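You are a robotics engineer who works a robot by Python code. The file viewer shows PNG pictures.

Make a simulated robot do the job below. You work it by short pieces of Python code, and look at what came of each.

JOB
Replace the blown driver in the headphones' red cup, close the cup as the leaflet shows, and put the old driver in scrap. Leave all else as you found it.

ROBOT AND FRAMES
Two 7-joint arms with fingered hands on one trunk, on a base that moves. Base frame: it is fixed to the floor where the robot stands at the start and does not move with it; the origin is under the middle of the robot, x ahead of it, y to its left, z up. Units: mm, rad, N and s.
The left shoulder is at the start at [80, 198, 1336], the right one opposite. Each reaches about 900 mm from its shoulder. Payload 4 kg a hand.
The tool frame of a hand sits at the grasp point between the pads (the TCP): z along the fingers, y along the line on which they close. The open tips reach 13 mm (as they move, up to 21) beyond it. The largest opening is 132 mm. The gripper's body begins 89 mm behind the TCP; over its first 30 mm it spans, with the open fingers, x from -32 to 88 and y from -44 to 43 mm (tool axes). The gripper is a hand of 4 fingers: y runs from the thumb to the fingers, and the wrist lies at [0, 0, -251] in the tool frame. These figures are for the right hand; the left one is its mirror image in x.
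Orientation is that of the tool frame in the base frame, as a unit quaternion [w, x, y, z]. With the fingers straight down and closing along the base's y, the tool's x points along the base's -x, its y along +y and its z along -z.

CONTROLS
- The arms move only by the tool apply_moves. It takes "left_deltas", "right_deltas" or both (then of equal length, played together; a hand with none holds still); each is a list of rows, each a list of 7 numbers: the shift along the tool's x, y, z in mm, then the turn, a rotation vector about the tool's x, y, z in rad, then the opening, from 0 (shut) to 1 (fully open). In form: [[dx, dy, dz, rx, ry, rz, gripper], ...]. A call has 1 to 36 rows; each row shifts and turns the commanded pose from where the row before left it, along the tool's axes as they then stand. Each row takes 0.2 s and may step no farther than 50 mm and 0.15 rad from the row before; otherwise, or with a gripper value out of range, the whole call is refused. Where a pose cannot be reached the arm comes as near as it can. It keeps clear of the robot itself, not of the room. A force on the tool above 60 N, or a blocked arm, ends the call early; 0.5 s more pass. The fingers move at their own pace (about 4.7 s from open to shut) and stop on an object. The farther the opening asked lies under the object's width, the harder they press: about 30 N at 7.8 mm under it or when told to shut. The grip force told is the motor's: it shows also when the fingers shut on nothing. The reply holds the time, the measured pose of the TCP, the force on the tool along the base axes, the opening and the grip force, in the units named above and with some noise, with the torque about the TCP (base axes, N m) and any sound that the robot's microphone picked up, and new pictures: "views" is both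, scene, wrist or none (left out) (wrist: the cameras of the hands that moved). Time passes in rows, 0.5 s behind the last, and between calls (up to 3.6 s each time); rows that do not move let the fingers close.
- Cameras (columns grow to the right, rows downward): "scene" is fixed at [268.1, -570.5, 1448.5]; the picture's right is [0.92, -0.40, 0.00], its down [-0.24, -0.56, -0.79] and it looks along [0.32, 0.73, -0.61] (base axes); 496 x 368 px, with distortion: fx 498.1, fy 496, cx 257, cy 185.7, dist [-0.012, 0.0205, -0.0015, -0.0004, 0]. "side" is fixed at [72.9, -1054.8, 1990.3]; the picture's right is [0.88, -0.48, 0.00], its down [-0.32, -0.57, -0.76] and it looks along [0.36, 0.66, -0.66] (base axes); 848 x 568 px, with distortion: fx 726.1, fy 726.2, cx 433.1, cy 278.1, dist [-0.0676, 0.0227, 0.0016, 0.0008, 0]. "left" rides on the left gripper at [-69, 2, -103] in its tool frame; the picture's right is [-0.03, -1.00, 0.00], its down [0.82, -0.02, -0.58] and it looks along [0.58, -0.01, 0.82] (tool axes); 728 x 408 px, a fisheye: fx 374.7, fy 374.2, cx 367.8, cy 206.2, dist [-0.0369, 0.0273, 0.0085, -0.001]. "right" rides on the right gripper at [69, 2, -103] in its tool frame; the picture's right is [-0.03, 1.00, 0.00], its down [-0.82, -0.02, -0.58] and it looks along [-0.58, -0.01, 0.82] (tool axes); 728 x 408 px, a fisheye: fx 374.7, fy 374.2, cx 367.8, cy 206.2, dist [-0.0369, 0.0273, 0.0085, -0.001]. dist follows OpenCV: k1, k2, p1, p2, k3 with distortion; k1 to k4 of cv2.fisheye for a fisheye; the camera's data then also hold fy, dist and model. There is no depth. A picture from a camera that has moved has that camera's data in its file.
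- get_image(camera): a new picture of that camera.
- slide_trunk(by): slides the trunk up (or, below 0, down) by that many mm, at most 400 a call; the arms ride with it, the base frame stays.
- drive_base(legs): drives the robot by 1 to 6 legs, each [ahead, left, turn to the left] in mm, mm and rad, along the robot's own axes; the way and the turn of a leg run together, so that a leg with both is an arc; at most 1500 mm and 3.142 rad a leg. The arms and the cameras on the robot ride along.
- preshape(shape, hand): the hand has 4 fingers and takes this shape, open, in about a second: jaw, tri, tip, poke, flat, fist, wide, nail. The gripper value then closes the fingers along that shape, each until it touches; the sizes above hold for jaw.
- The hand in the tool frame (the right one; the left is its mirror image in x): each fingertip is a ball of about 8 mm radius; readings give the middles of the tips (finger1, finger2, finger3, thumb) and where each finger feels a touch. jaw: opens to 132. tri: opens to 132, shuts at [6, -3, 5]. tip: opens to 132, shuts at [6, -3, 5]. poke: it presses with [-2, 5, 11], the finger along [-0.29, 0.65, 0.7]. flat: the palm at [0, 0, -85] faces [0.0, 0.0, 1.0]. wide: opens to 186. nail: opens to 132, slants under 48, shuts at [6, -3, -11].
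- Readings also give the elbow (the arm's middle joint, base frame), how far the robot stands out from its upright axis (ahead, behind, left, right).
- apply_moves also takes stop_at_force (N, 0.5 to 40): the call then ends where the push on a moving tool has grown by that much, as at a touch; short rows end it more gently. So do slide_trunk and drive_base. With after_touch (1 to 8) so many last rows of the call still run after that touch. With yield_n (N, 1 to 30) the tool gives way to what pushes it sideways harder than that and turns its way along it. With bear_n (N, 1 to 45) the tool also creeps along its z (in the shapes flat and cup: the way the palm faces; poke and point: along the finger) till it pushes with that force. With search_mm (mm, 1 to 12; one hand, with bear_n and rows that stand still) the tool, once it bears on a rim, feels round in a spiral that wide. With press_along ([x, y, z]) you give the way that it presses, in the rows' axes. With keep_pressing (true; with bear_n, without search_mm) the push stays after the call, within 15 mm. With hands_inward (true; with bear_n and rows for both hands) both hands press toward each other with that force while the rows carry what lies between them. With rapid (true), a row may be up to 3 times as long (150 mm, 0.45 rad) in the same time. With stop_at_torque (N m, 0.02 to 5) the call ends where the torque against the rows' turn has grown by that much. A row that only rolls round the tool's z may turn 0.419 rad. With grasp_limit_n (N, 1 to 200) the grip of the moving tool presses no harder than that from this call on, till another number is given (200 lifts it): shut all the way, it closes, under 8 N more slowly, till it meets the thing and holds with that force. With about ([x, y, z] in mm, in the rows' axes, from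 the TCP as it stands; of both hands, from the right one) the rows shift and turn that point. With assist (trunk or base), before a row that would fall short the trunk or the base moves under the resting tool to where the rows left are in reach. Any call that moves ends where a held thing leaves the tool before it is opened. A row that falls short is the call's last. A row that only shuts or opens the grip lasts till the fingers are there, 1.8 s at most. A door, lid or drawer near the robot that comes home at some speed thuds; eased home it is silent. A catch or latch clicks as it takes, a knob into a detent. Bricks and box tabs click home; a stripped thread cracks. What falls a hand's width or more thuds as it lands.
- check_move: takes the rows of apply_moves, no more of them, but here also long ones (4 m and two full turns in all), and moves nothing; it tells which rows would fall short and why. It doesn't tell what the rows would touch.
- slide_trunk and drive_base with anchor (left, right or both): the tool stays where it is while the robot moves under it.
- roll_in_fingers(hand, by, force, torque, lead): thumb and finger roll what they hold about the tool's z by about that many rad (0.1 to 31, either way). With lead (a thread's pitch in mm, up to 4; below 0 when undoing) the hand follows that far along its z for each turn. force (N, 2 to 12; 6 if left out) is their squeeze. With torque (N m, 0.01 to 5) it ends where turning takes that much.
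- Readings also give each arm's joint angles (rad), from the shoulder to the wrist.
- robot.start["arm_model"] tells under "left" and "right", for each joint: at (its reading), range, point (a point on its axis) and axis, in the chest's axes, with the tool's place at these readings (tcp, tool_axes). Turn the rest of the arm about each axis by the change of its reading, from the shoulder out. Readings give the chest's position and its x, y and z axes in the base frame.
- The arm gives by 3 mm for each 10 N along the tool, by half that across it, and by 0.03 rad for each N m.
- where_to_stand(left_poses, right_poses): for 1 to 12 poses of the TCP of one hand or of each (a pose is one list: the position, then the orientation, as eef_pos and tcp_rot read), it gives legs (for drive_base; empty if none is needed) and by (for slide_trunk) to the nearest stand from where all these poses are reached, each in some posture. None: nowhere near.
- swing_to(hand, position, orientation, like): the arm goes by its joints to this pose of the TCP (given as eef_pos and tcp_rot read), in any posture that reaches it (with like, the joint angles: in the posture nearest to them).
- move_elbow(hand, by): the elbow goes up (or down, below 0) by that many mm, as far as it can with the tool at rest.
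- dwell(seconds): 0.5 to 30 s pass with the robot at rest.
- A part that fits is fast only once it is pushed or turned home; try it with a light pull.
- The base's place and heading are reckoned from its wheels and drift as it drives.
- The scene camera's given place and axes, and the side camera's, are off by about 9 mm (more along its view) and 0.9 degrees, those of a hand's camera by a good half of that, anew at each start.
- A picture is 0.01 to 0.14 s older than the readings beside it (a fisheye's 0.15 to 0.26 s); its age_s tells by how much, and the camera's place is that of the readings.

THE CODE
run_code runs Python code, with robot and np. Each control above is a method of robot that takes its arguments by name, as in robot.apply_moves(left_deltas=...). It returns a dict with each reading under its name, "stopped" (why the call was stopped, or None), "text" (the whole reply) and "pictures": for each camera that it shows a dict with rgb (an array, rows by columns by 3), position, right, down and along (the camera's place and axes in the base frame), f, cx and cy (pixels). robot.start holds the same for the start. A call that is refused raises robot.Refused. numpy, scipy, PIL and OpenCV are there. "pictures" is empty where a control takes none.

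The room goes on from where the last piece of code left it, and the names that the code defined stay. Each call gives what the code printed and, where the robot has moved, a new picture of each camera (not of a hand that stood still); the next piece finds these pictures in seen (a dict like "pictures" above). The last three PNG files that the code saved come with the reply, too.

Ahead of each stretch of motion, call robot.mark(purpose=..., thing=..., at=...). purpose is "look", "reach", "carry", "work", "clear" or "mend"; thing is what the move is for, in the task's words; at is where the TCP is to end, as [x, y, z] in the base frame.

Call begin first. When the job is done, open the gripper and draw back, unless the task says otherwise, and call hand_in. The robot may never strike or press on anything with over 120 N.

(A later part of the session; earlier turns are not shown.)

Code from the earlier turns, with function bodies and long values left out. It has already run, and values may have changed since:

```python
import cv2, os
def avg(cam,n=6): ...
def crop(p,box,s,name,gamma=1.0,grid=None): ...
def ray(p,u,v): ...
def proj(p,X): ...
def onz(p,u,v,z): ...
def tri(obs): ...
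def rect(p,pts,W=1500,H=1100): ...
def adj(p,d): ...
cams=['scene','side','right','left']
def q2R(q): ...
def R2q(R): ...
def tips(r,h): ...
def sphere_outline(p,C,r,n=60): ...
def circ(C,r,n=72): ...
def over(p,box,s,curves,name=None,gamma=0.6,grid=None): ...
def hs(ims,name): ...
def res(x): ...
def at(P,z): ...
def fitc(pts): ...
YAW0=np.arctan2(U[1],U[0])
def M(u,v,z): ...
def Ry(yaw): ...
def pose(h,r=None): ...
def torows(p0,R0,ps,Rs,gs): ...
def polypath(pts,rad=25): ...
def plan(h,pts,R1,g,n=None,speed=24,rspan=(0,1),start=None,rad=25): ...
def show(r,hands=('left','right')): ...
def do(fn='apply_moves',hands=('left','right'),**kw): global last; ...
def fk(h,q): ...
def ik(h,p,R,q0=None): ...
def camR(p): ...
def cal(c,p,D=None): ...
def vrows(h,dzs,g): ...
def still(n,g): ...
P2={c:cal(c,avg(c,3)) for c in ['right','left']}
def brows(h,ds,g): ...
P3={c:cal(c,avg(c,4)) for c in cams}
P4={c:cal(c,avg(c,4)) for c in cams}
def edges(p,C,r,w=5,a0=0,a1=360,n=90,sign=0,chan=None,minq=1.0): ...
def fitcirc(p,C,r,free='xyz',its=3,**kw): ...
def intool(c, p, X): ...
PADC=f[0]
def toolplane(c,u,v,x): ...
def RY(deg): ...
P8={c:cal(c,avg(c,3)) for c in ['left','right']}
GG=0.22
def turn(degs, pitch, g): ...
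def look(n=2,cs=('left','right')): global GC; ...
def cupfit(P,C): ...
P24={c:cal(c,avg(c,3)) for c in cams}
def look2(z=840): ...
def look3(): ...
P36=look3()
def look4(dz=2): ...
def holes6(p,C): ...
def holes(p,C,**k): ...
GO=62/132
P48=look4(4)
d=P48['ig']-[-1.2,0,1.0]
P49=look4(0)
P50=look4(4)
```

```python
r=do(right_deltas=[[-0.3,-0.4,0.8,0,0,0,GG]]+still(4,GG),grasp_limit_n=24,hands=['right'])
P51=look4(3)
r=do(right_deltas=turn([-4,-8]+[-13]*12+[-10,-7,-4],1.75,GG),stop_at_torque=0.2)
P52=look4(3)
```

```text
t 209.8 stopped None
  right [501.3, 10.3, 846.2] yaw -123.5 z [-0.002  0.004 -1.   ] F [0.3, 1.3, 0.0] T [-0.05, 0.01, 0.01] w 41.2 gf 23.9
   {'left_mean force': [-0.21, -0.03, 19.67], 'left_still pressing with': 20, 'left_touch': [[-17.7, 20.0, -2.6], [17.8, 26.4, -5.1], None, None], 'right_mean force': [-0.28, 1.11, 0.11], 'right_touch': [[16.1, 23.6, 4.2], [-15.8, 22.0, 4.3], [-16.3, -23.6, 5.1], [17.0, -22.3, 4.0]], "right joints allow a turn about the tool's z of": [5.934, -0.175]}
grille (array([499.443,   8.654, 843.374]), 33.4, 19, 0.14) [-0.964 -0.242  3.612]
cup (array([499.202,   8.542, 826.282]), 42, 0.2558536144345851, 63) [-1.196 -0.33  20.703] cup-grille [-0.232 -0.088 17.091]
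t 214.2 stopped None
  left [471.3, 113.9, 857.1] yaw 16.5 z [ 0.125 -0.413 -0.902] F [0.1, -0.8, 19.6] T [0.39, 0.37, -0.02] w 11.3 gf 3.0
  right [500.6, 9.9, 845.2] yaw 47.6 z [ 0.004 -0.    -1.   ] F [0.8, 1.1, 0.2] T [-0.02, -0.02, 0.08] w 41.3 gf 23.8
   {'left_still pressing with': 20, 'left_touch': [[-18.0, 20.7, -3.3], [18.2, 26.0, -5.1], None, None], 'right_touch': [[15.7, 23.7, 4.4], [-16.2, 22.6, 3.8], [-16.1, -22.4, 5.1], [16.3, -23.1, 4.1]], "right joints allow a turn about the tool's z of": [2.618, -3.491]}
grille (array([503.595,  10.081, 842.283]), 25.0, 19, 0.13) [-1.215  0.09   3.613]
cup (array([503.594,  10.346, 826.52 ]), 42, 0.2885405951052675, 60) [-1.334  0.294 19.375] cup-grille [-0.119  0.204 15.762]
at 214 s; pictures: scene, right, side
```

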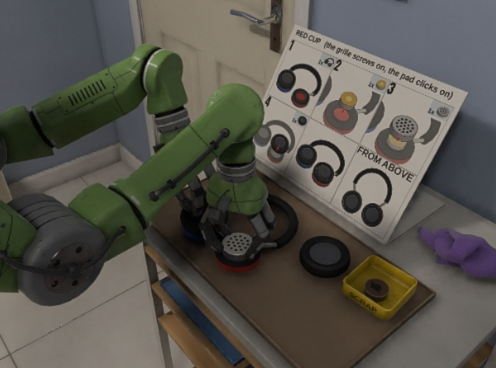

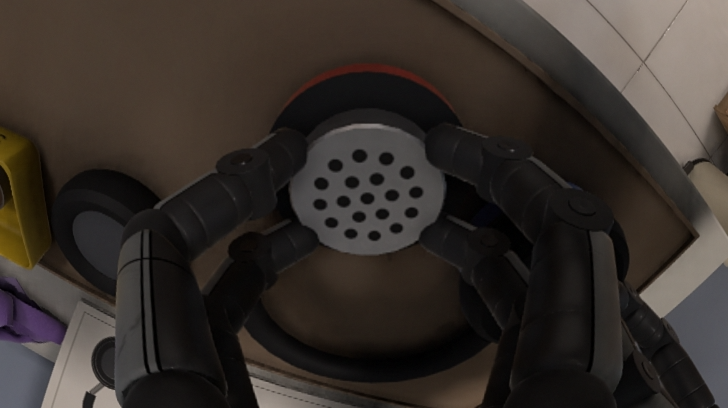

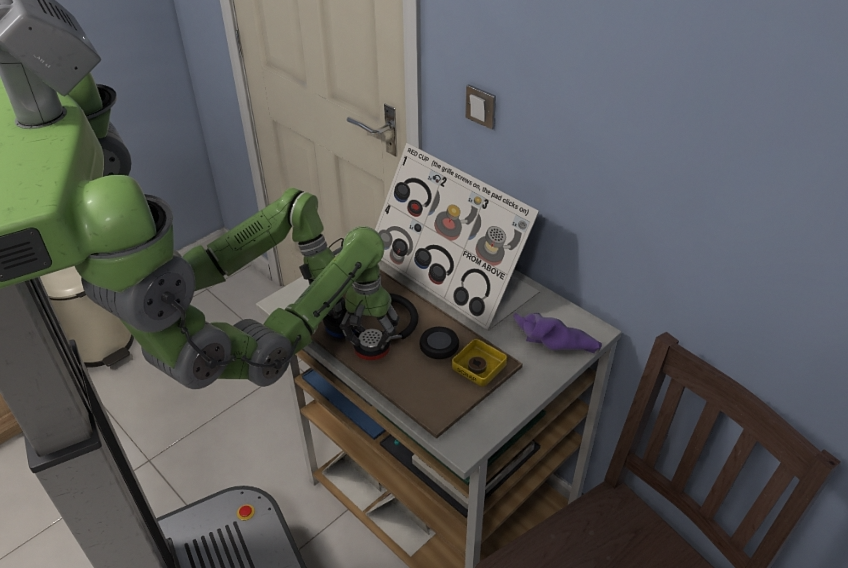

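```python
r=do(right_deltas=turn([-3]*13,1.75,GG)+still(3,GG),stop_at_torque=0.18)
P53=look4(3)
hs([crop(P52['right'],(240,40,500,300),3,None,.5,20),crop(P53['right'],(240,40,500,300),3,None,.5,20)],'a.png')
```

```text
t 218.8 stopped stopped in row 6 (right hand): the torque grew by the amount asked; the commanded pose is now the measured one
  left [471.4, 114.0, 857.2] yaw 16.6 z [ 0.127 -0.413 -0.902] F [1.5, -0.3, 19.9] T [0.39, 0.33, -0.02] w 11.4 gf 2.8
  right [500.7, 10.1, 845.3] yaw 31.9 z [ 0.001 -0.002 -1.   ] F [-0.2, 0.1, 0.3] T [-0.04, -0.08, 0.09] w 41.0 gf 24.5
   {'left_still pressing with': 20, 'left_touch': [[-18.4, 20.3, -2.7], [18.2, 26.0, -4.9], None, None], 'right_touch': [[16.6, 22.7, 4.4], [-15.9, 21.4, 4.0], [-15.6, -23.1, 4.8], [16.6, -23.0, 4.9]], "right joints allow a turn about the tool's z of": [2.269, -3.84], 'stopped in row 6 (right hand)': 'the torque grew by the amount asked; the commanded pose is now the measured one'}
grille (array([504.215,  10.203, 841.337]), 9.1, 19, 0.12) [-0.966 -0.089  3.787]
cup (array([504.461,  10.441, 825.056]), 42, 0.25620318673601616, 65) [-1.296 -0.012 20.067] cup-grille [-0.33   0.078 16.281]
at 219 s; pictures: scene, right, side, a.png
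```

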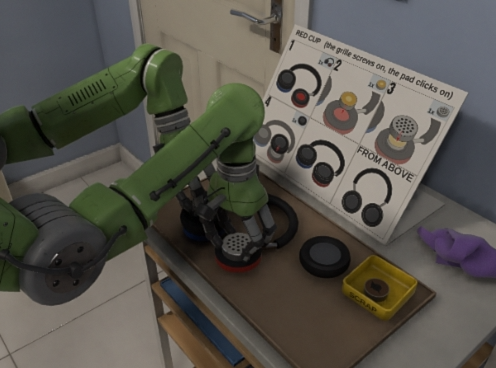

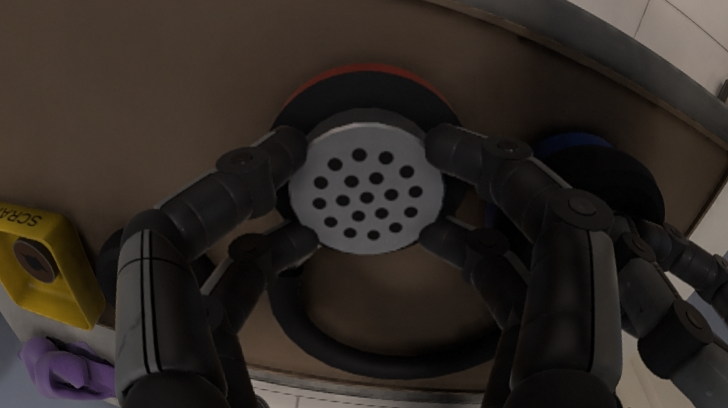

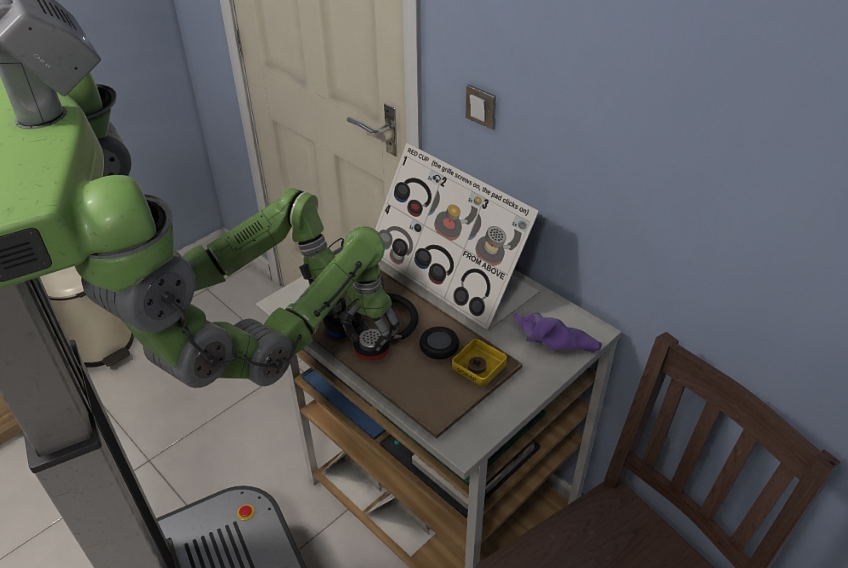

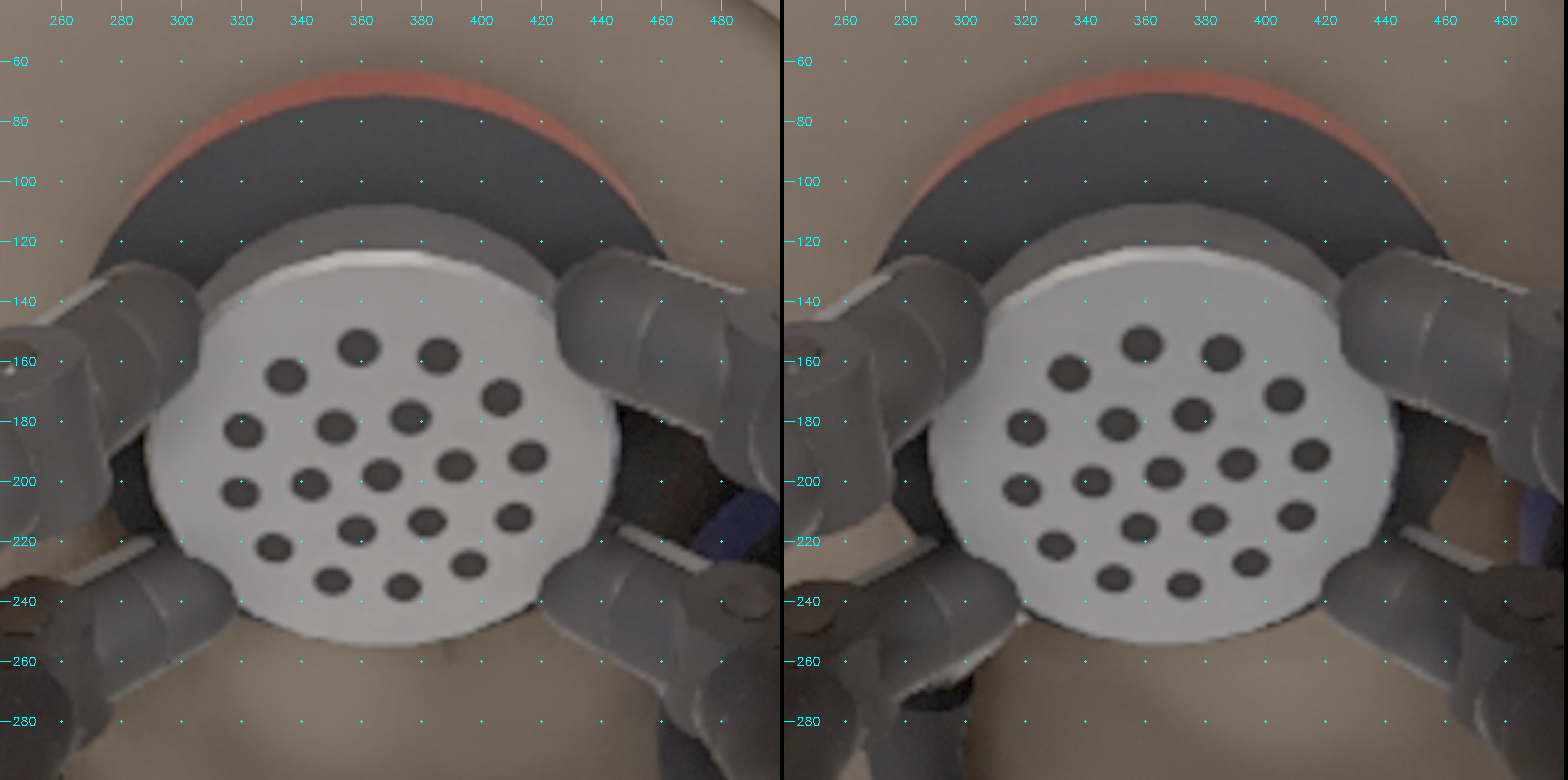

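```python
hs([crop(P['left'],(230,0,680,220),1.75,None,.5,20) for P in (P52,P53)],'a.png')
def shift(Pa,Pb,box):
    x0,y0,x1,y1=box;a=Pa['rgb'].mean(2).astype(np.float32);b=Pb['rgb'].mean(2).astype(np.float32)
    W=np.float32([[1,0,x0],[0,1,y0]])
    cc,W=cv2.findTransformECC(a[y0:y1,x0:x1].copy(),b,W,cv2.MOTION_TRANSLATION,(3,100,1e-6),None,1);return (W[:,2]-[x0,y0]).round(2),round(cc,3)
for nm,box in [('blue rod',(255,2,330,65)),('red edge',(445,45,510,100)),('pad',(585,2,645,35))]:
    print(nm,shift(P50['left'],P52['left'],box),shift(P52['left'],P53['left'],box),shift(P8['left'],P53['left'],box))
```

```text
blue rod (array([1.13, 0.39]), 0.987) (array([ 0.3 , -0.01]), 0.996) (array([3.19, 2.99]), 0.981)
red edge (array([-0.7 ,  1.12]), 0.963) (array([0.25, 0.14]), 0.962) (array([3.7 , 2.53]), 0.655)
pad (array([-0.09, -0.16]), 0.999) (array([-0.06,  0.21]), 0.999) (array([0.01, 0.18]), 0.998)
at 219 s; pictures: a.png
```

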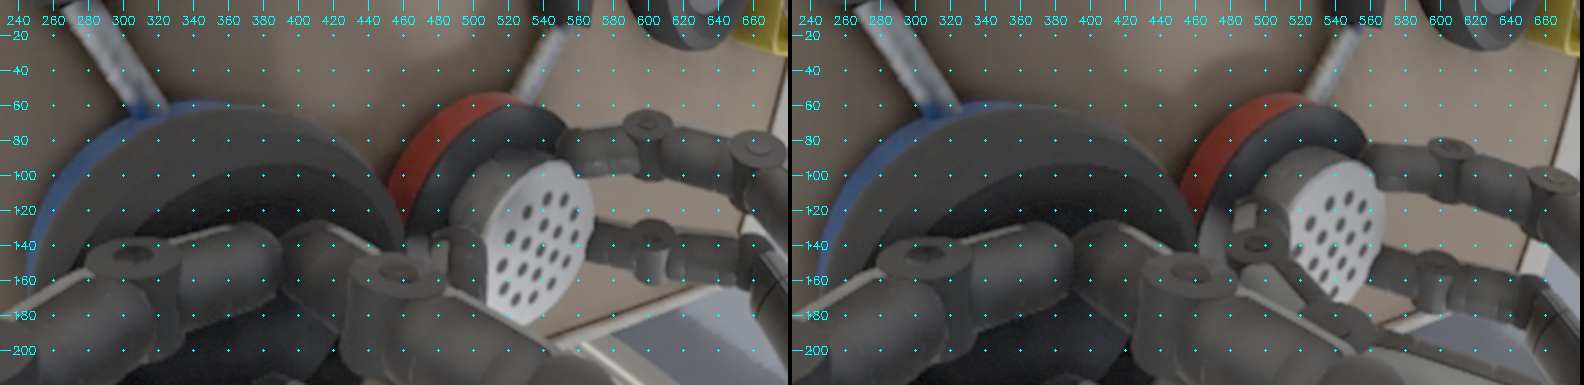

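```python
r=do(right_deltas=turn([-1.25]*4,1.75,GG),stop_at_torque=0.3)
P54=look4(3)
for nm,box in [('blue rod',(255,2,330,65)),('red edge',(445,45,510,100)),('pad',(585,2,645,35))]:
    print(nm,shift(P53['left'],P54['left'],box))
```

```text
t 222.8 stopped None
  left [471.4, 114.1, 857.2] yaw 16.6 z [ 0.127 -0.413 -0.902] F [1.1, 1.1, 18.9] T [0.38, 0.35, 0.0] w 11.2 gf 3.3
  right [500.5, 9.9, 845.3] yaw 27.7 z [ 0.001 -0.004 -1.   ] F [-1.0, -0.6, -0.2] T [-0.03, -0.06, 0.23] w 40.9 gf 24.5
   {'left_still pressing with': 20, 'left_touch': [[-18.1, 20.9, -2.8], [19.3, 26.0, -5.9], None, None], 'right_touch': [[15.4, 21.7, 4.9], [-15.5, 21.7, 3.2], [-16.2, -24.0, 5.0], [16.0, -22.2, 4.1]], "right joints allow a turn about the tool's z of": [2.269, -3.84]}
grille (array([502.95 ,  10.656, 842.187]), 5.5, 19, 0.13) [-1.156 -0.022  3.85 ]
cup (array([503.263,  10.867, 825.754]), 42, 0.21412387697284885, 64) [-1.546  0.063 20.282] cup-grille [-0.39   0.085 16.431]
blue rod (array([ 0.37, -0.09]), 0.995)
red edge (array([ 0.77, -0.47]), 0.984)
pad (array([ 0.1 , -0.22]), 0.999)
at 223 s; pictures: scene, right, side
```

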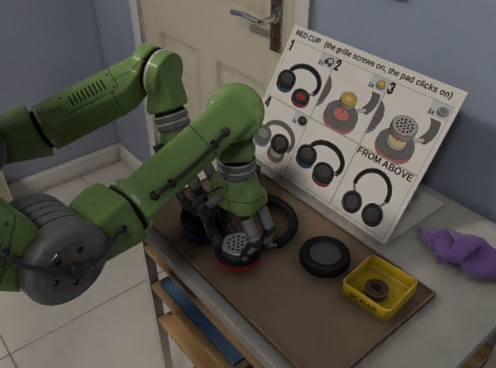

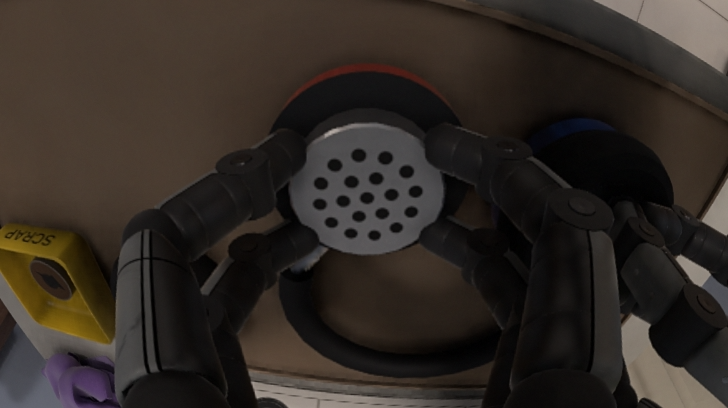

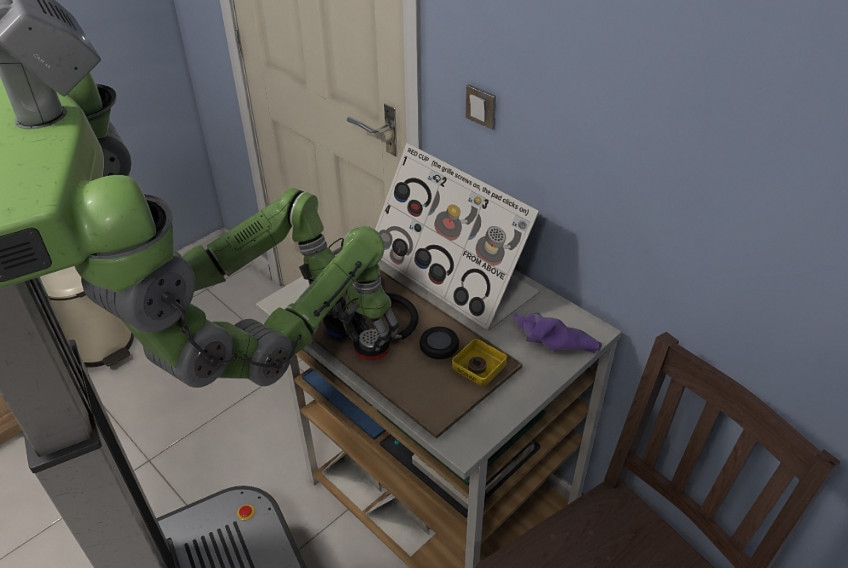

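```python
r=do(right_deltas=turn([-1.5]*7,1.75,GG),stop_at_torque=0.2)
P55=look4(3)
for nm,box in [('blue rod',(255,2,330,65)),('red edge',(445,45,510,100)),('pad',(585,2,645,35))]:
    print(nm,shift(P54['left'],P55['left'],box))
```

```text
t 226.4 stopped stopped in row 4 (right hand): the torque grew by the amount asked; the commanded pose is now the measured one
  left [471.5, 114.1, 857.2] yaw 16.6 z [ 0.127 -0.413 -0.902] F [1.4, 1.0, 18.7] T [0.38, 0.39, -0.1] w 11.3 gf 3.2
  right [500.2, 9.9, 845.2] yaw 24.8 z [-0.001 -0.006 -1.   ] F [-2.1, -1.2, 0.5] T [-0.05, -0.05, 0.36] w 41.4 gf 24.5
   {'left_still pressing with': 20, 'left_touch': [[-18.5, 21.2, -2.8], [19.3, 26.1, -4.8], None, None], 'right_touch': [[16.1, 22.5, 3.9], [-15.8, 22.5, 3.3], [-16.0, -23.0, 5.1], [16.4, -22.0, 4.0]], "right joints allow a turn about the tool's z of": [2.269, -3.84], 'stopped in row 4 (right hand)': 'the torque grew by the amount asked; the commanded pose is now the measured one'}
grille (array([503.157,   9.067, 841.542]), 3.1, 19, 0.13) [-1.103 -0.123  3.815]
cup (array([503.522,   9.242, 824.983]), 42, 0.1829769500515468, 59) [-1.567 -0.05  20.372] cup-grille [-0.464  0.073 16.557]
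blue rod (array([0.08, 0.11]), 0.999)
red edge (array([ 0.45, -0.  ]), 0.986)
pad (array([-0.21,  0.17]), 0.999)
at 227 s; pictures: scene, side
```

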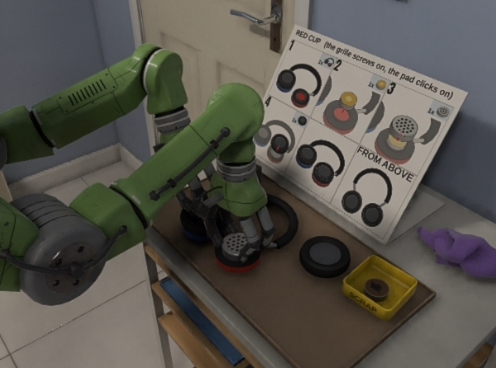

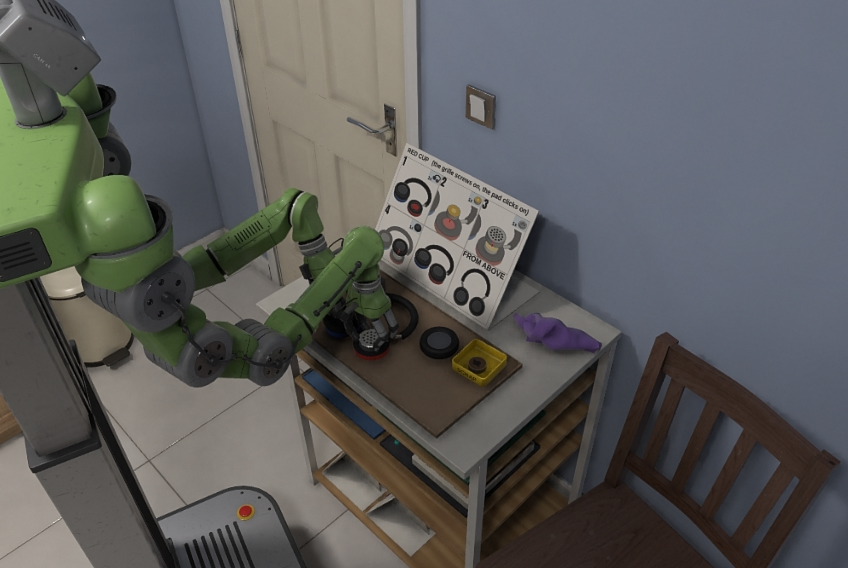

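```python
robot.mark(purpose='clear',thing="grille",at=pose('right')[0].tolist())
r=do(right_deltas=still(2,58/132),hands=['right'])
PP=np.array([636.0,-54.6,0])
robot.mark(purpose='reach',thing="pad",at=at(PP,858).tolist())
p=pose('right')[0]
rows=plan('right',[at(p,886),at(PP,884),at(PP,858)],RY(90),58/132,n=19,rad=20,rspan=(0.1,0.95))
for i,row in enumerate(rows):
    if i>=8: row[6]=100/132
print(np.abs(np.array(rows)).max(0))
t=robot.check_move(right_deltas=rows+[[0,0,38,0,0,0,.7]])['text'];print(t)
assert t.startswith('every')
r=do(right_deltas=rows)
P56={c:cal(c,avg(c,3)) for c in cams}
f=fitcirc(P56['right'],PADC,27.0,sign=-1,w=9);it=intool('right',P56['right'],f[0]);print(f,it)
fb=fitcirc(P56['left'],np.array([500,10,828.]),42,free='xyz',sign=1,chan=[1,-0.7,0],a0=-70,a1=100,w=8);print(fb,holes6(P56['left'],np.array([501,10,843.])))
hs([over(P56['right'],(200,20,540,300),2.5,[circ(f[0],27)]),crop(P56['left'],(440,40,600,200),4.5,None,.5,20)],'b.png')
```

```text
t 228.4 stopped None
  right [500.5, 10.0, 845.1] yaw 24.2 z [-0.003 -0.005 -1.   ] F [0.3, -0.4, 0.2] T [0.0, 0.02, 0.01] w 57.5 gf 0.1
   {'left_mean force': [0.19, 0.27, 19.33], 'left_still pressing with': 20, 'left_touch': [[-17.8, 20.4, -2.6], [18.1, 26.2, -5.2], None, None], 'right_mean force': [-0.95, -0.16, 0.49], "right joints allow a turn about the tool's z of": [2.269, -3.84]}
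[ 6.575 15.974 10.901  0.     0.001  0.133  0.758]
every row is in reach
right fingertips at the last pose, as now bent (base frame): [[606.0, -82.0, 814.0], [596.0, -47.0, 815.0], [667.0, -26.0, 814.0], [677.0, -61.0, 814.0]]
t 232.5 stopped None
  left [471.5, 114.0, 857.2] yaw 16.7 z [ 0.125 -0.412 -0.903] F [0.2, 0.3, 19.6] T [0.38, 0.34, -0.03] w 11.2 gf 3.3
  right [637.0, -54.5, 857.3] yaw 106.3 z [-0.001  0.006 -1.   ] F [-0.8, 0.0, -0.5] T [0.02, 0.01, 0.0] w 97.9 gf 0.0
   {'left_still pressing with': 20, 'left_touch': [[-17.8, 20.8, -2.6], [19.0, 26.1, -4.5], None, None], "right joints allow a turn about the tool's z of": [3.665, -2.443]}
(array([637.625, -56.887, 826.165]), 27.0, 0.07042922736702018, 90) [ 1.887  1.622 32.47 ]
(array([499.718,  12.961, 829.931]), 42, 0.16514748879850671, 82) {'c': array([500.375,   6.737, 841.308]), 'n': array([-0.01 ,  0.003,  1.   ]), 'nt': array([-0.021,  0.429, -0.903]), 'ct': array([-5.978, 90.911, 60.863]), 'res': 0.067}
at 233 s; pictures: scene, right, side, b.png
```

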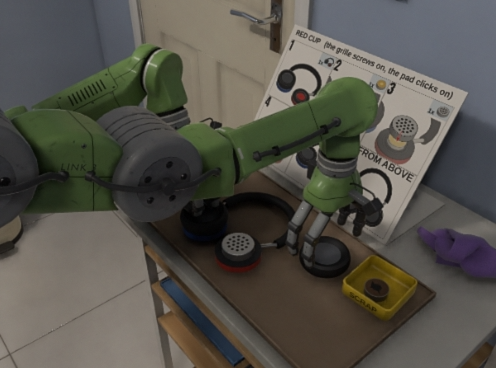

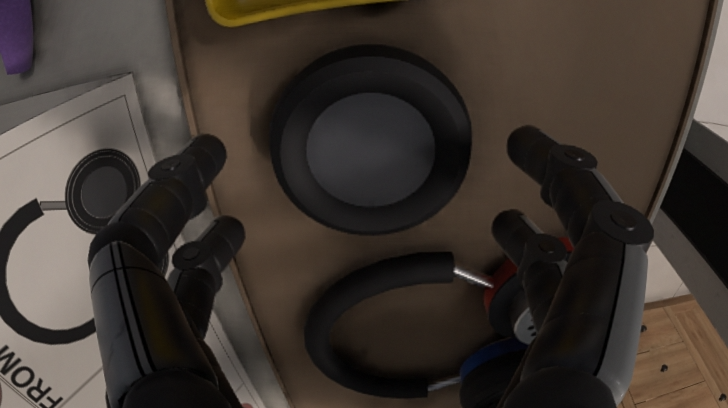

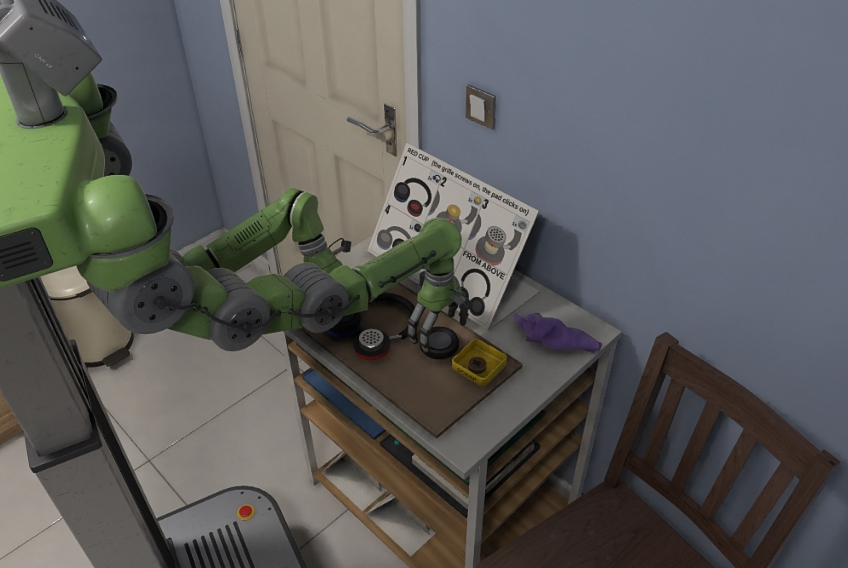

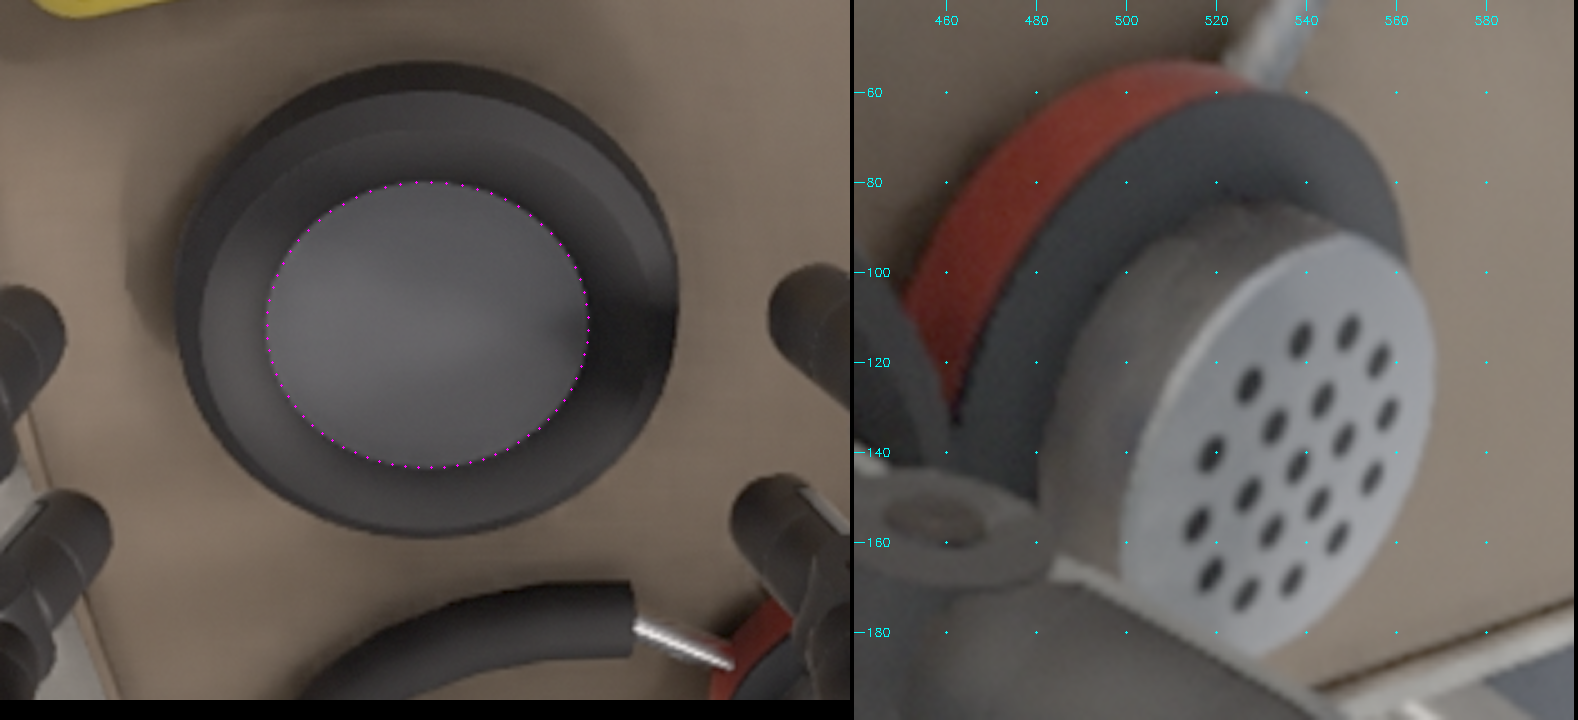

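```python
p,R=pose('right');tg=p+R@(it-[1.0,0,2.0])
robot.mark(purpose='reach',thing="pad",at=tg.tolist())
r=do(right_deltas=plan('right',[at(tg,846),tg],None,100/132,n=6),hands=['right'])
P57={c:cal(c,avg(c,2)) for c in ['right']}
f=fitcirc(P57['right'],PADC,27.0,sign=-1,w=9);it=intool('right',P57['right'],f[0]);print(f,it)
d=it-[1.0,0,2.0];assert np.linalg.norm(d)<4 and f[2]<0.2
GPD=0.45
r=do(right_deltas=[[*map(float,d*0.8),0,0,0,GPD]]+still(6,GPD),grasp_limit_n=32,hands=['right'])
assert 68<r['right_width']<80
robot.mark(purpose='carry',thing="pad",at=[500.2,10.4,848])
p=pose('right')[0];CUP=np.array([500.4,10.4,0])
rows=plan('right',[at(p,888),at(CUP,888),at(CUP,871)],RY(90),GPD,n=17,rad=16)
t=robot.check_move(right_deltas=rows)['text'];print(t)
assert t.startswith('every')
r=do(right_deltas=rows)
P58={c:cal(c,avg(c,4)) for c in cams}
f=fitcirc(P58['right'],pose('right')[0]+[2,-1,-2],27.0,sign=-1,w=12);it=intool('right',P58['right'],f[0]);print(f,it)
hs([crop(P4['right'],(190,20,540,340),2.3,None,.5,20),crop(P58['right'],(190,20,540,340),2.3,None,.5,20)],'a.png')
crop(P58['left'],(420,0,700,260),4,'b.png',.5,20)
```

```text
t 234.7 stopped None
  right [636.2, -55.4, 827.6] yaw 106.3 z [-0.001  0.006 -1.   ] F [-0.1, 0.8, 1.0] T [-0.01, 0.02, 0.02] w 97.9 gf 0.1
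   {'left_still pressing with': 20, 'left_touch': [[-18.4, 21.0, -2.9], [18.1, 26.6, -4.8], None, None], "right joints allow a turn about the tool's z of": [3.491, -2.443]}
(array([637.707, -55.49 , 825.011]), 27.0, 0.07561358198026369, 90) [0.489 0.185 3.555]
t 236.7 stopped None
  right [635.4, -55.7, 825.8] yaw 106.3 z [ 0.001  0.004 -1.   ] F [0.0, 0.0, 0.5] T [-0.02, 0.02, -0.02] w 72.7 gf 30.3
   {'left_mean force': [0.36, 0.52, 19.19], 'left_still pressing with': 20, 'left_touch': [[-17.6, 20.8, -3.4], [18.6, 25.0, -5.3], None, None], 'right_mean force': [-0.18, -0.06, -0.19], 'right_touch': [[16.7, 37.0, 5.5], [-17.3, 36.9, 5.0], [-16.6, -40.6, 4.8], [17.6, -42.5, 5.3]], "right joints allow a turn about the tool's z of": [3.491, -2.443]}
every row is in reach
right fingertips at the last pose, as now bent (base frame): [[465.0, -19.0, 867.0], [455.0, 16.0, 867.0], [539.0, 41.0, 866.0], [550.0, 7.0, 867.0]]
t 240.4 stopped None
  left [471.4, 114.1, 857.2] yaw 16.7 z [ 0.125 -0.412 -0.903] F [1.1, -0.2, 19.4] T [0.39, 0.34, -0.02] w 11.3 gf 3.5
  right [499.5, 9.9, 871.5] yaw 106.8 z [-0.001 -0.002 -1.   ] F [-0.1, 0.1, -0.3] T [-0.03, 0.03, 0.04] w 72.6 gf 30.0
   {'left_still pressing with': 20, 'left_touch': [[-17.9, 21.2, -2.4], [18.5, 26.4, -3.9], None, None], 'right_touch': [[17.0, 36.8, 5.2], [-17.4, 36.6, 4.9], [-17.0, -40.6, 4.8], [16.6, -42.2, 5.5]], "right joints allow a turn about the tool's z of": [3.84, -2.443]}
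(array([502.733,  11.147, 871.939]), 27.0, 0.11809721864510792, 90) [ 0.269 -2.343  0.7  ]
at 241 s; pictures: scene, right, side, a.png, b.png
```

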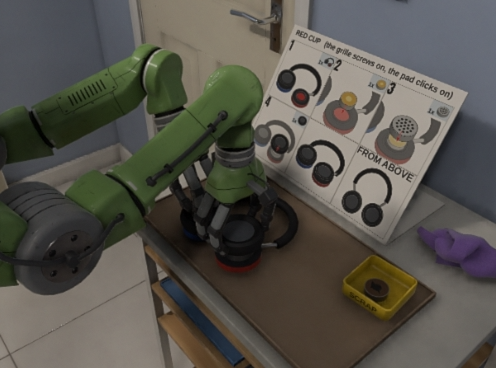

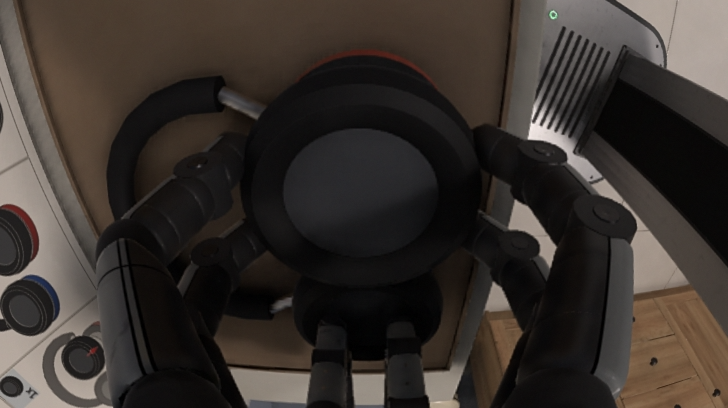

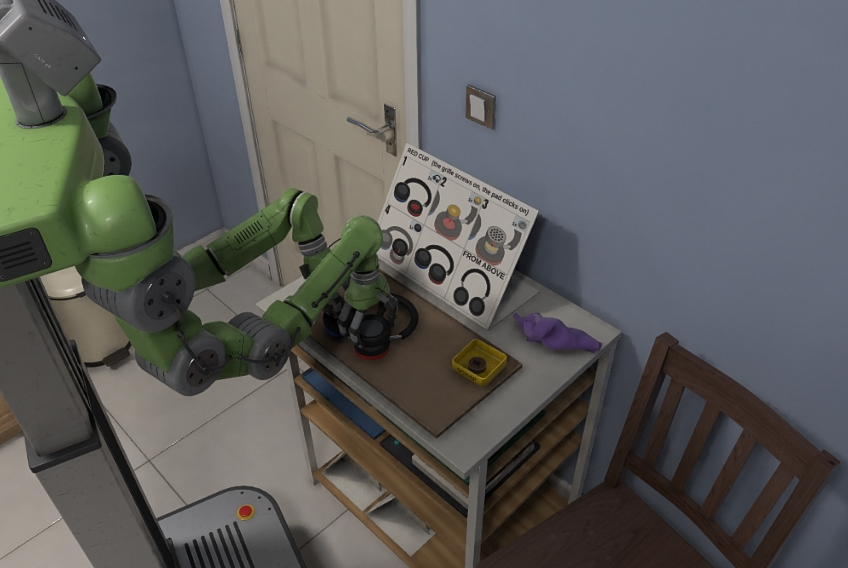

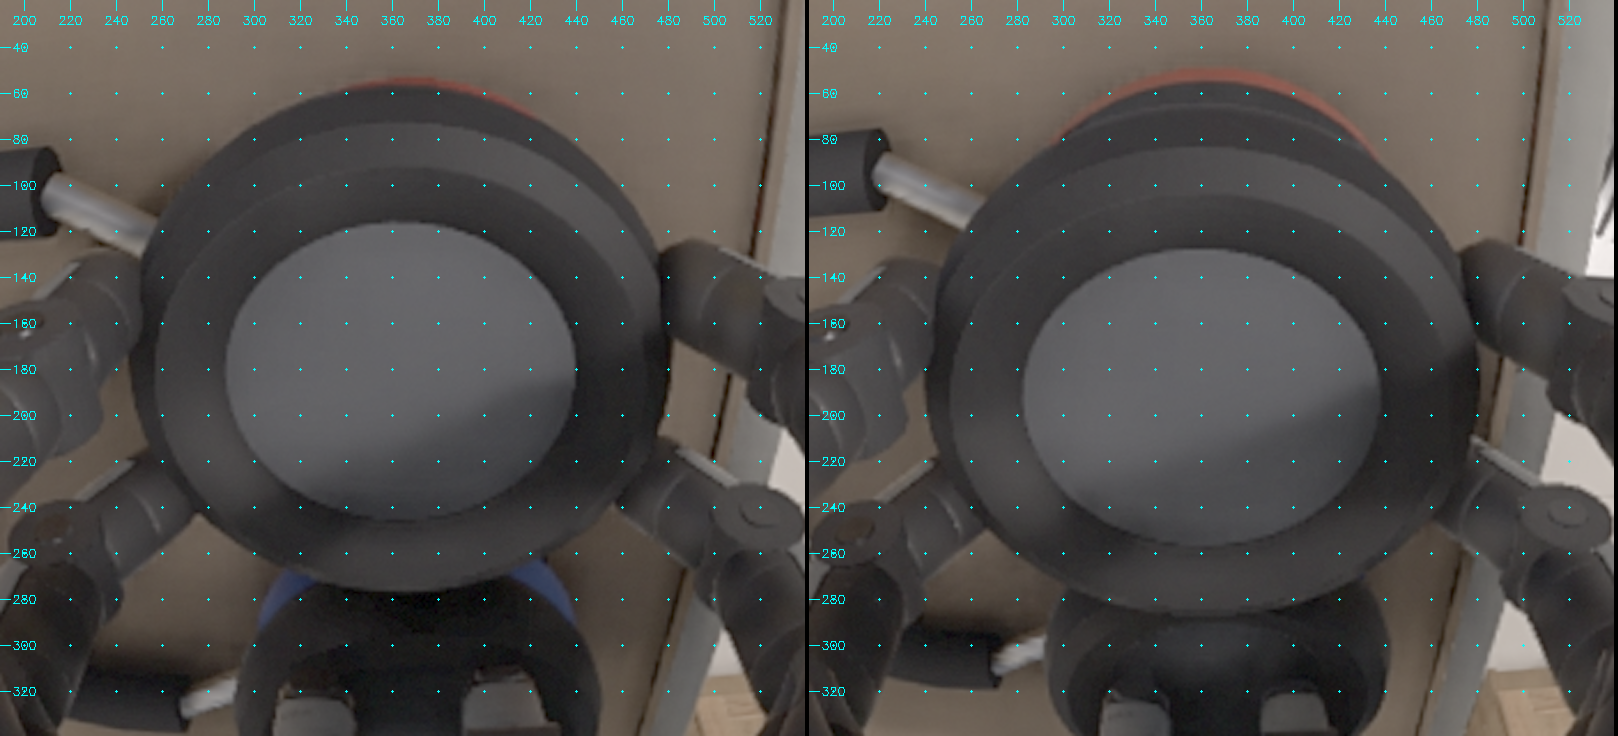

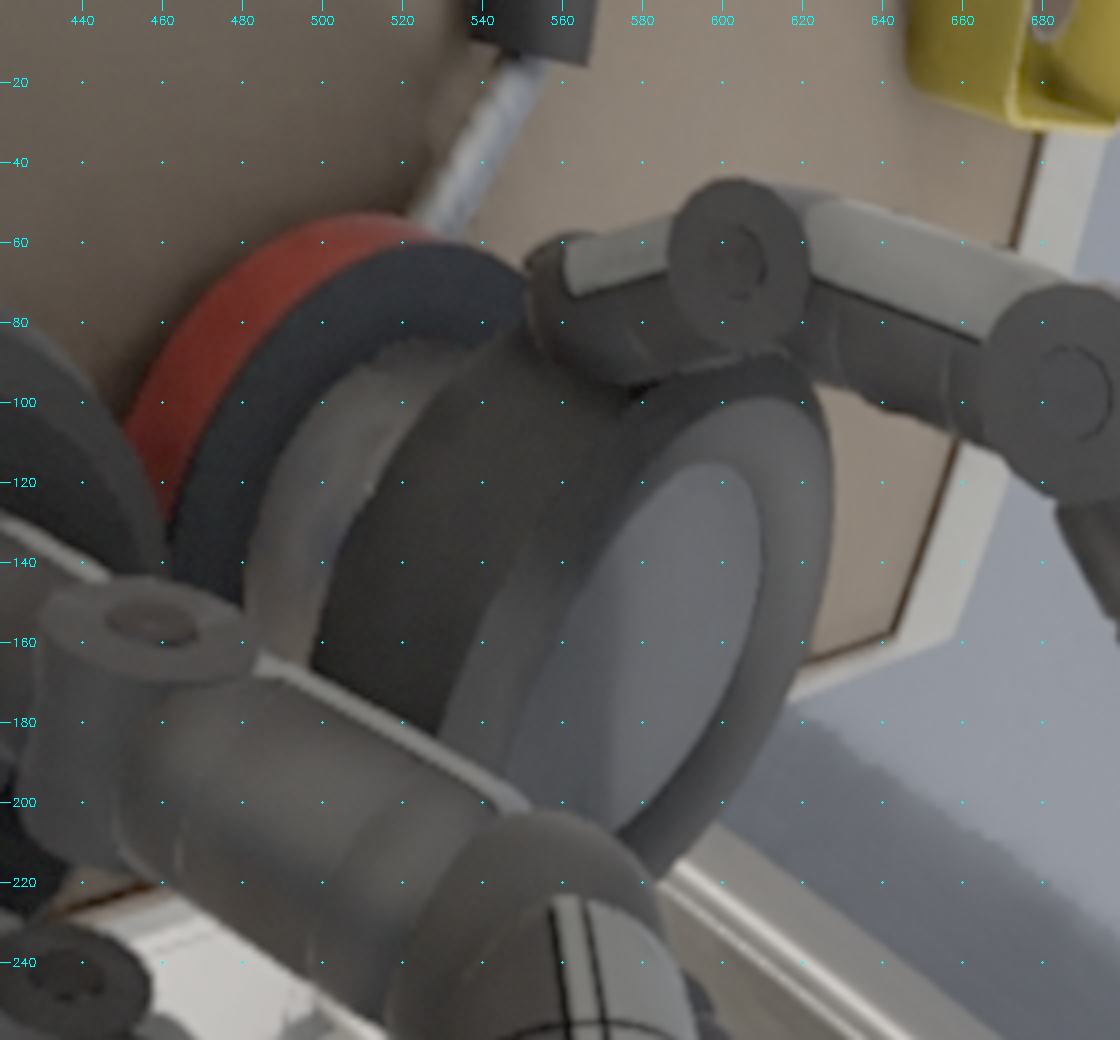

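```python
a_c=np.degrees(YAW0)-90
def redarc(P,C,z,span=25):
    f=fitcirc(P['right'],at(C,z),42,free='xy',sign=-1,chan=[1,-1,0],a0=a_c-span,a1=a_c+span,w=10,n=50);return f,intool('right',P['right'],f[0])
def bafarc(P,C,z,span=45):
    f=fitcirc(P['right'],at(C,z),42,free='xy',sign=1,chan=[1,0,0],a0=a_c-span,a1=a_c+span,w=8,n=50);return f,intool('right',P['right'],f[0])
for P in (P2,P3):
    f=fitcirc(P['right'],np.array([501,13.5,847.]),27.0,sign=-1);i0=intool('right',P['right'],f[0])
    a=redarc(P,f[0],f[0][2]-34,22);print('ref red',a[0],a[1]-i0)
for P in (P24,P36):
    c=cupfit(P,np.array([504,11.5,826.]));a=redarc(P,c[0][0],c[0][0][2]-12.5,35);print(c[0],a[1]-c[1])
f=fitcirc(P58['right'],pose('right')[0]+[2,-1,-2],27.0,sign=-1,w=12);it=intool('right',P58['right'],f[0])
a=redarc(P58,CUP,813,35);b=bafarc(P58,CUP,825.5);print(a,b,'\n',a[1]-it,b[1]-it)
over(P58['left'],(420,20,660,250),5,[circ([499.7,11.5,828.5],42),circ([499.7,11.5,872.5],27),circ([499.7,11.5,853],42)],'a.png',.5)
print(fitcirc(P58['left'],np.array([500,11.5,872.5]),27,free='xyz',sign=-1,a0=-150,a1=30,w=8,minq=.5))
```

```text
ref red (array([500.51 ,  15.535, 812.655]), 42, 0.07780254477408022, 50) [-0.893  0.035 34.003]
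ref red (array([501.461,  13.865, 812.792]), 42, 0.0900985249919124, 50) [-1.135 -0.213 33.996]
(array([504.045,  12.361, 825.051]), 42.0, 0.11699317635523698, 67) [ 0.072  0.098 12.499]
(array([504.729,  12.086, 824.779]), 42.0, 0.1682427491429337, 59) [ 0.078  0.24  12.5  ]
((array([501.675,  11.892, 813.   ]), 42, 0.08611122780170177, 50), array([-0.869, -1.644, 59.633])) ((array([501.625,  11.991, 825.5  ]), 42, 0.08732654573905307, 50), array([-0.951, -1.604, 47.134])) 
 [-1.138  0.699 58.933] [-1.221  0.739 46.434]
(array([501.39 ,   8.765, 871.355]), 27, 0.14827111989198904, 90)
at 241 s; pictures: a.png
```

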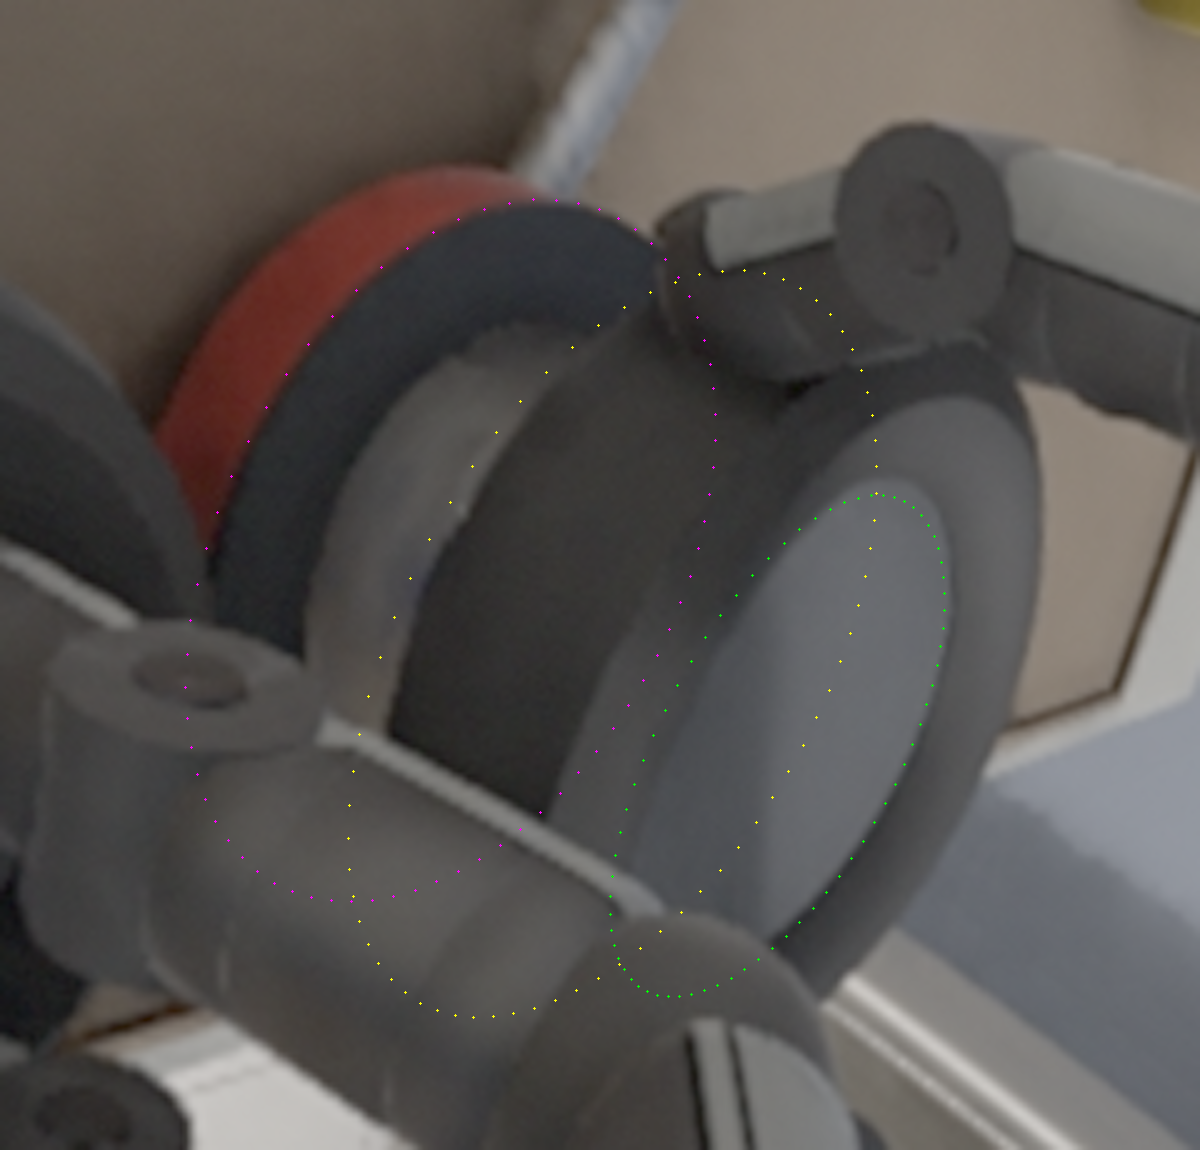

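```python
def look5(cs=('left','right')):
    P={c:cal(c,avg(c,3)) for c in cs}
    f=fitcirc(P['right'],pose('right')[0]+[2.5,0.5,0],27.0,sign=-1,w=14);it=intool('right',P['right'],f[0])
    a=redarc(P,f[0],813,22);print('pad',f,it,'\ncup',a[0],a[1]-it);P['d']=a[1]-it;P['q']=max(f[2],a[0][2]);return P
r=do(right_deltas=[[0,0.4,2,0,0,0,GPD],[-0.15,0.5,4,0,0,0,GPD],[0,0,4,0,0,0,GPD],[0,0,3,0,0,0,GPD],[0,0,2,0,0,0,GPD]],hands=['right'],stop_at_force=3)
P59=look5();d=P59['d']-[-1,-0.1,34]
if not r['stopped'] and P59['q']<0.2 and np.hypot(*d[:2])<2.5:
    r=do(right_deltas=[[d[0]*.7,d[1]*.7,2,0,0,0,GPD]]+[[0,0,1.5,0,0,0,GPD]]*9,hands=['right'],stop_at_force=3)
    P60=look5()
    hs([crop(P3['right'],(190,20,540,340),2.3,None,.5,20),crop(P60['right'],(190,20,540,340),2.3,None,.5,20)],'a.png')
    crop(P60['left'],(420,0,700,260),4,'b.png',.5,20)
```

```text
t 244.8 stopped None
  right [498.0, 11.0, 856.4] yaw 106.8 z [-0.001 -0.002 -1.   ] F [-0.4, 0.1, -0.1] T [0.0, 0.0, -0.04] w 72.6 gf 29.8
   {'left_still pressing with': 20, 'left_touch': [[-18.0, 20.7, -2.5], [18.2, 26.4, -4.8], None, None], 'right_touch': [[17.4, 36.5, 4.5], [-17.6, 37.1, 5.0], [-16.7, -40.7, 5.7], [16.7, -41.7, 5.1]], "right joints allow a turn about the tool's z of": [3.665, -2.443]}
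pad (array([501.279,  10.744, 856.192]), 27.0, 0.13739586050899177, 89) [ 0.28  -2.331  0.75 ] 
cup (array([501.109,  11.398, 813.   ]), 42, 0.08752892720036343, 50) [-0.83  -0.082 43.189]
t 247.5 stopped stopped in row 8 (right hand): the force on the tool changed by as much as was asked; the commanded pose now lies on the row's line, as far along as the tool got
  right [499.1, 11.1, 847.1] yaw 106.7 z [ 0.002 -0.001 -1.   ] F [-2.3, 0.2, -0.3] T [0.1, -0.11, 0.0] w 72.6 gf 29.6
   {'left_still pressing with': 20, 'left_touch': [[-18.1, 21.3, -3.2], [18.1, 25.9, -4.5], None, None], 'right_touch': [[17.1, 37.1, 4.8], [-16.8, 36.7, 5.2], [-16.6, -40.1, 4.7], [17.0, -42.3, 4.8]], "right joints allow a turn about the tool's z of": [3.665, -2.443], 'heard': 'snap', 'stopped in row 8 (right hand)': "the force on the tool changed by as much as was asked; the commanded pose now lies on the row's line, as far along as the tool got"}
pad (array([501.311,  11.707, 846.495]), 27.0, 0.10168086459883696, 88) [ 0.421 -2.226  0.449] 
cup (array([501.113,  12.513, 813.   ]), 42, 0.08011175259868253, 50) [-0.837 -0.037 33.494]
at 248 s; pictures: scene, right, side, a.png, b.png
```

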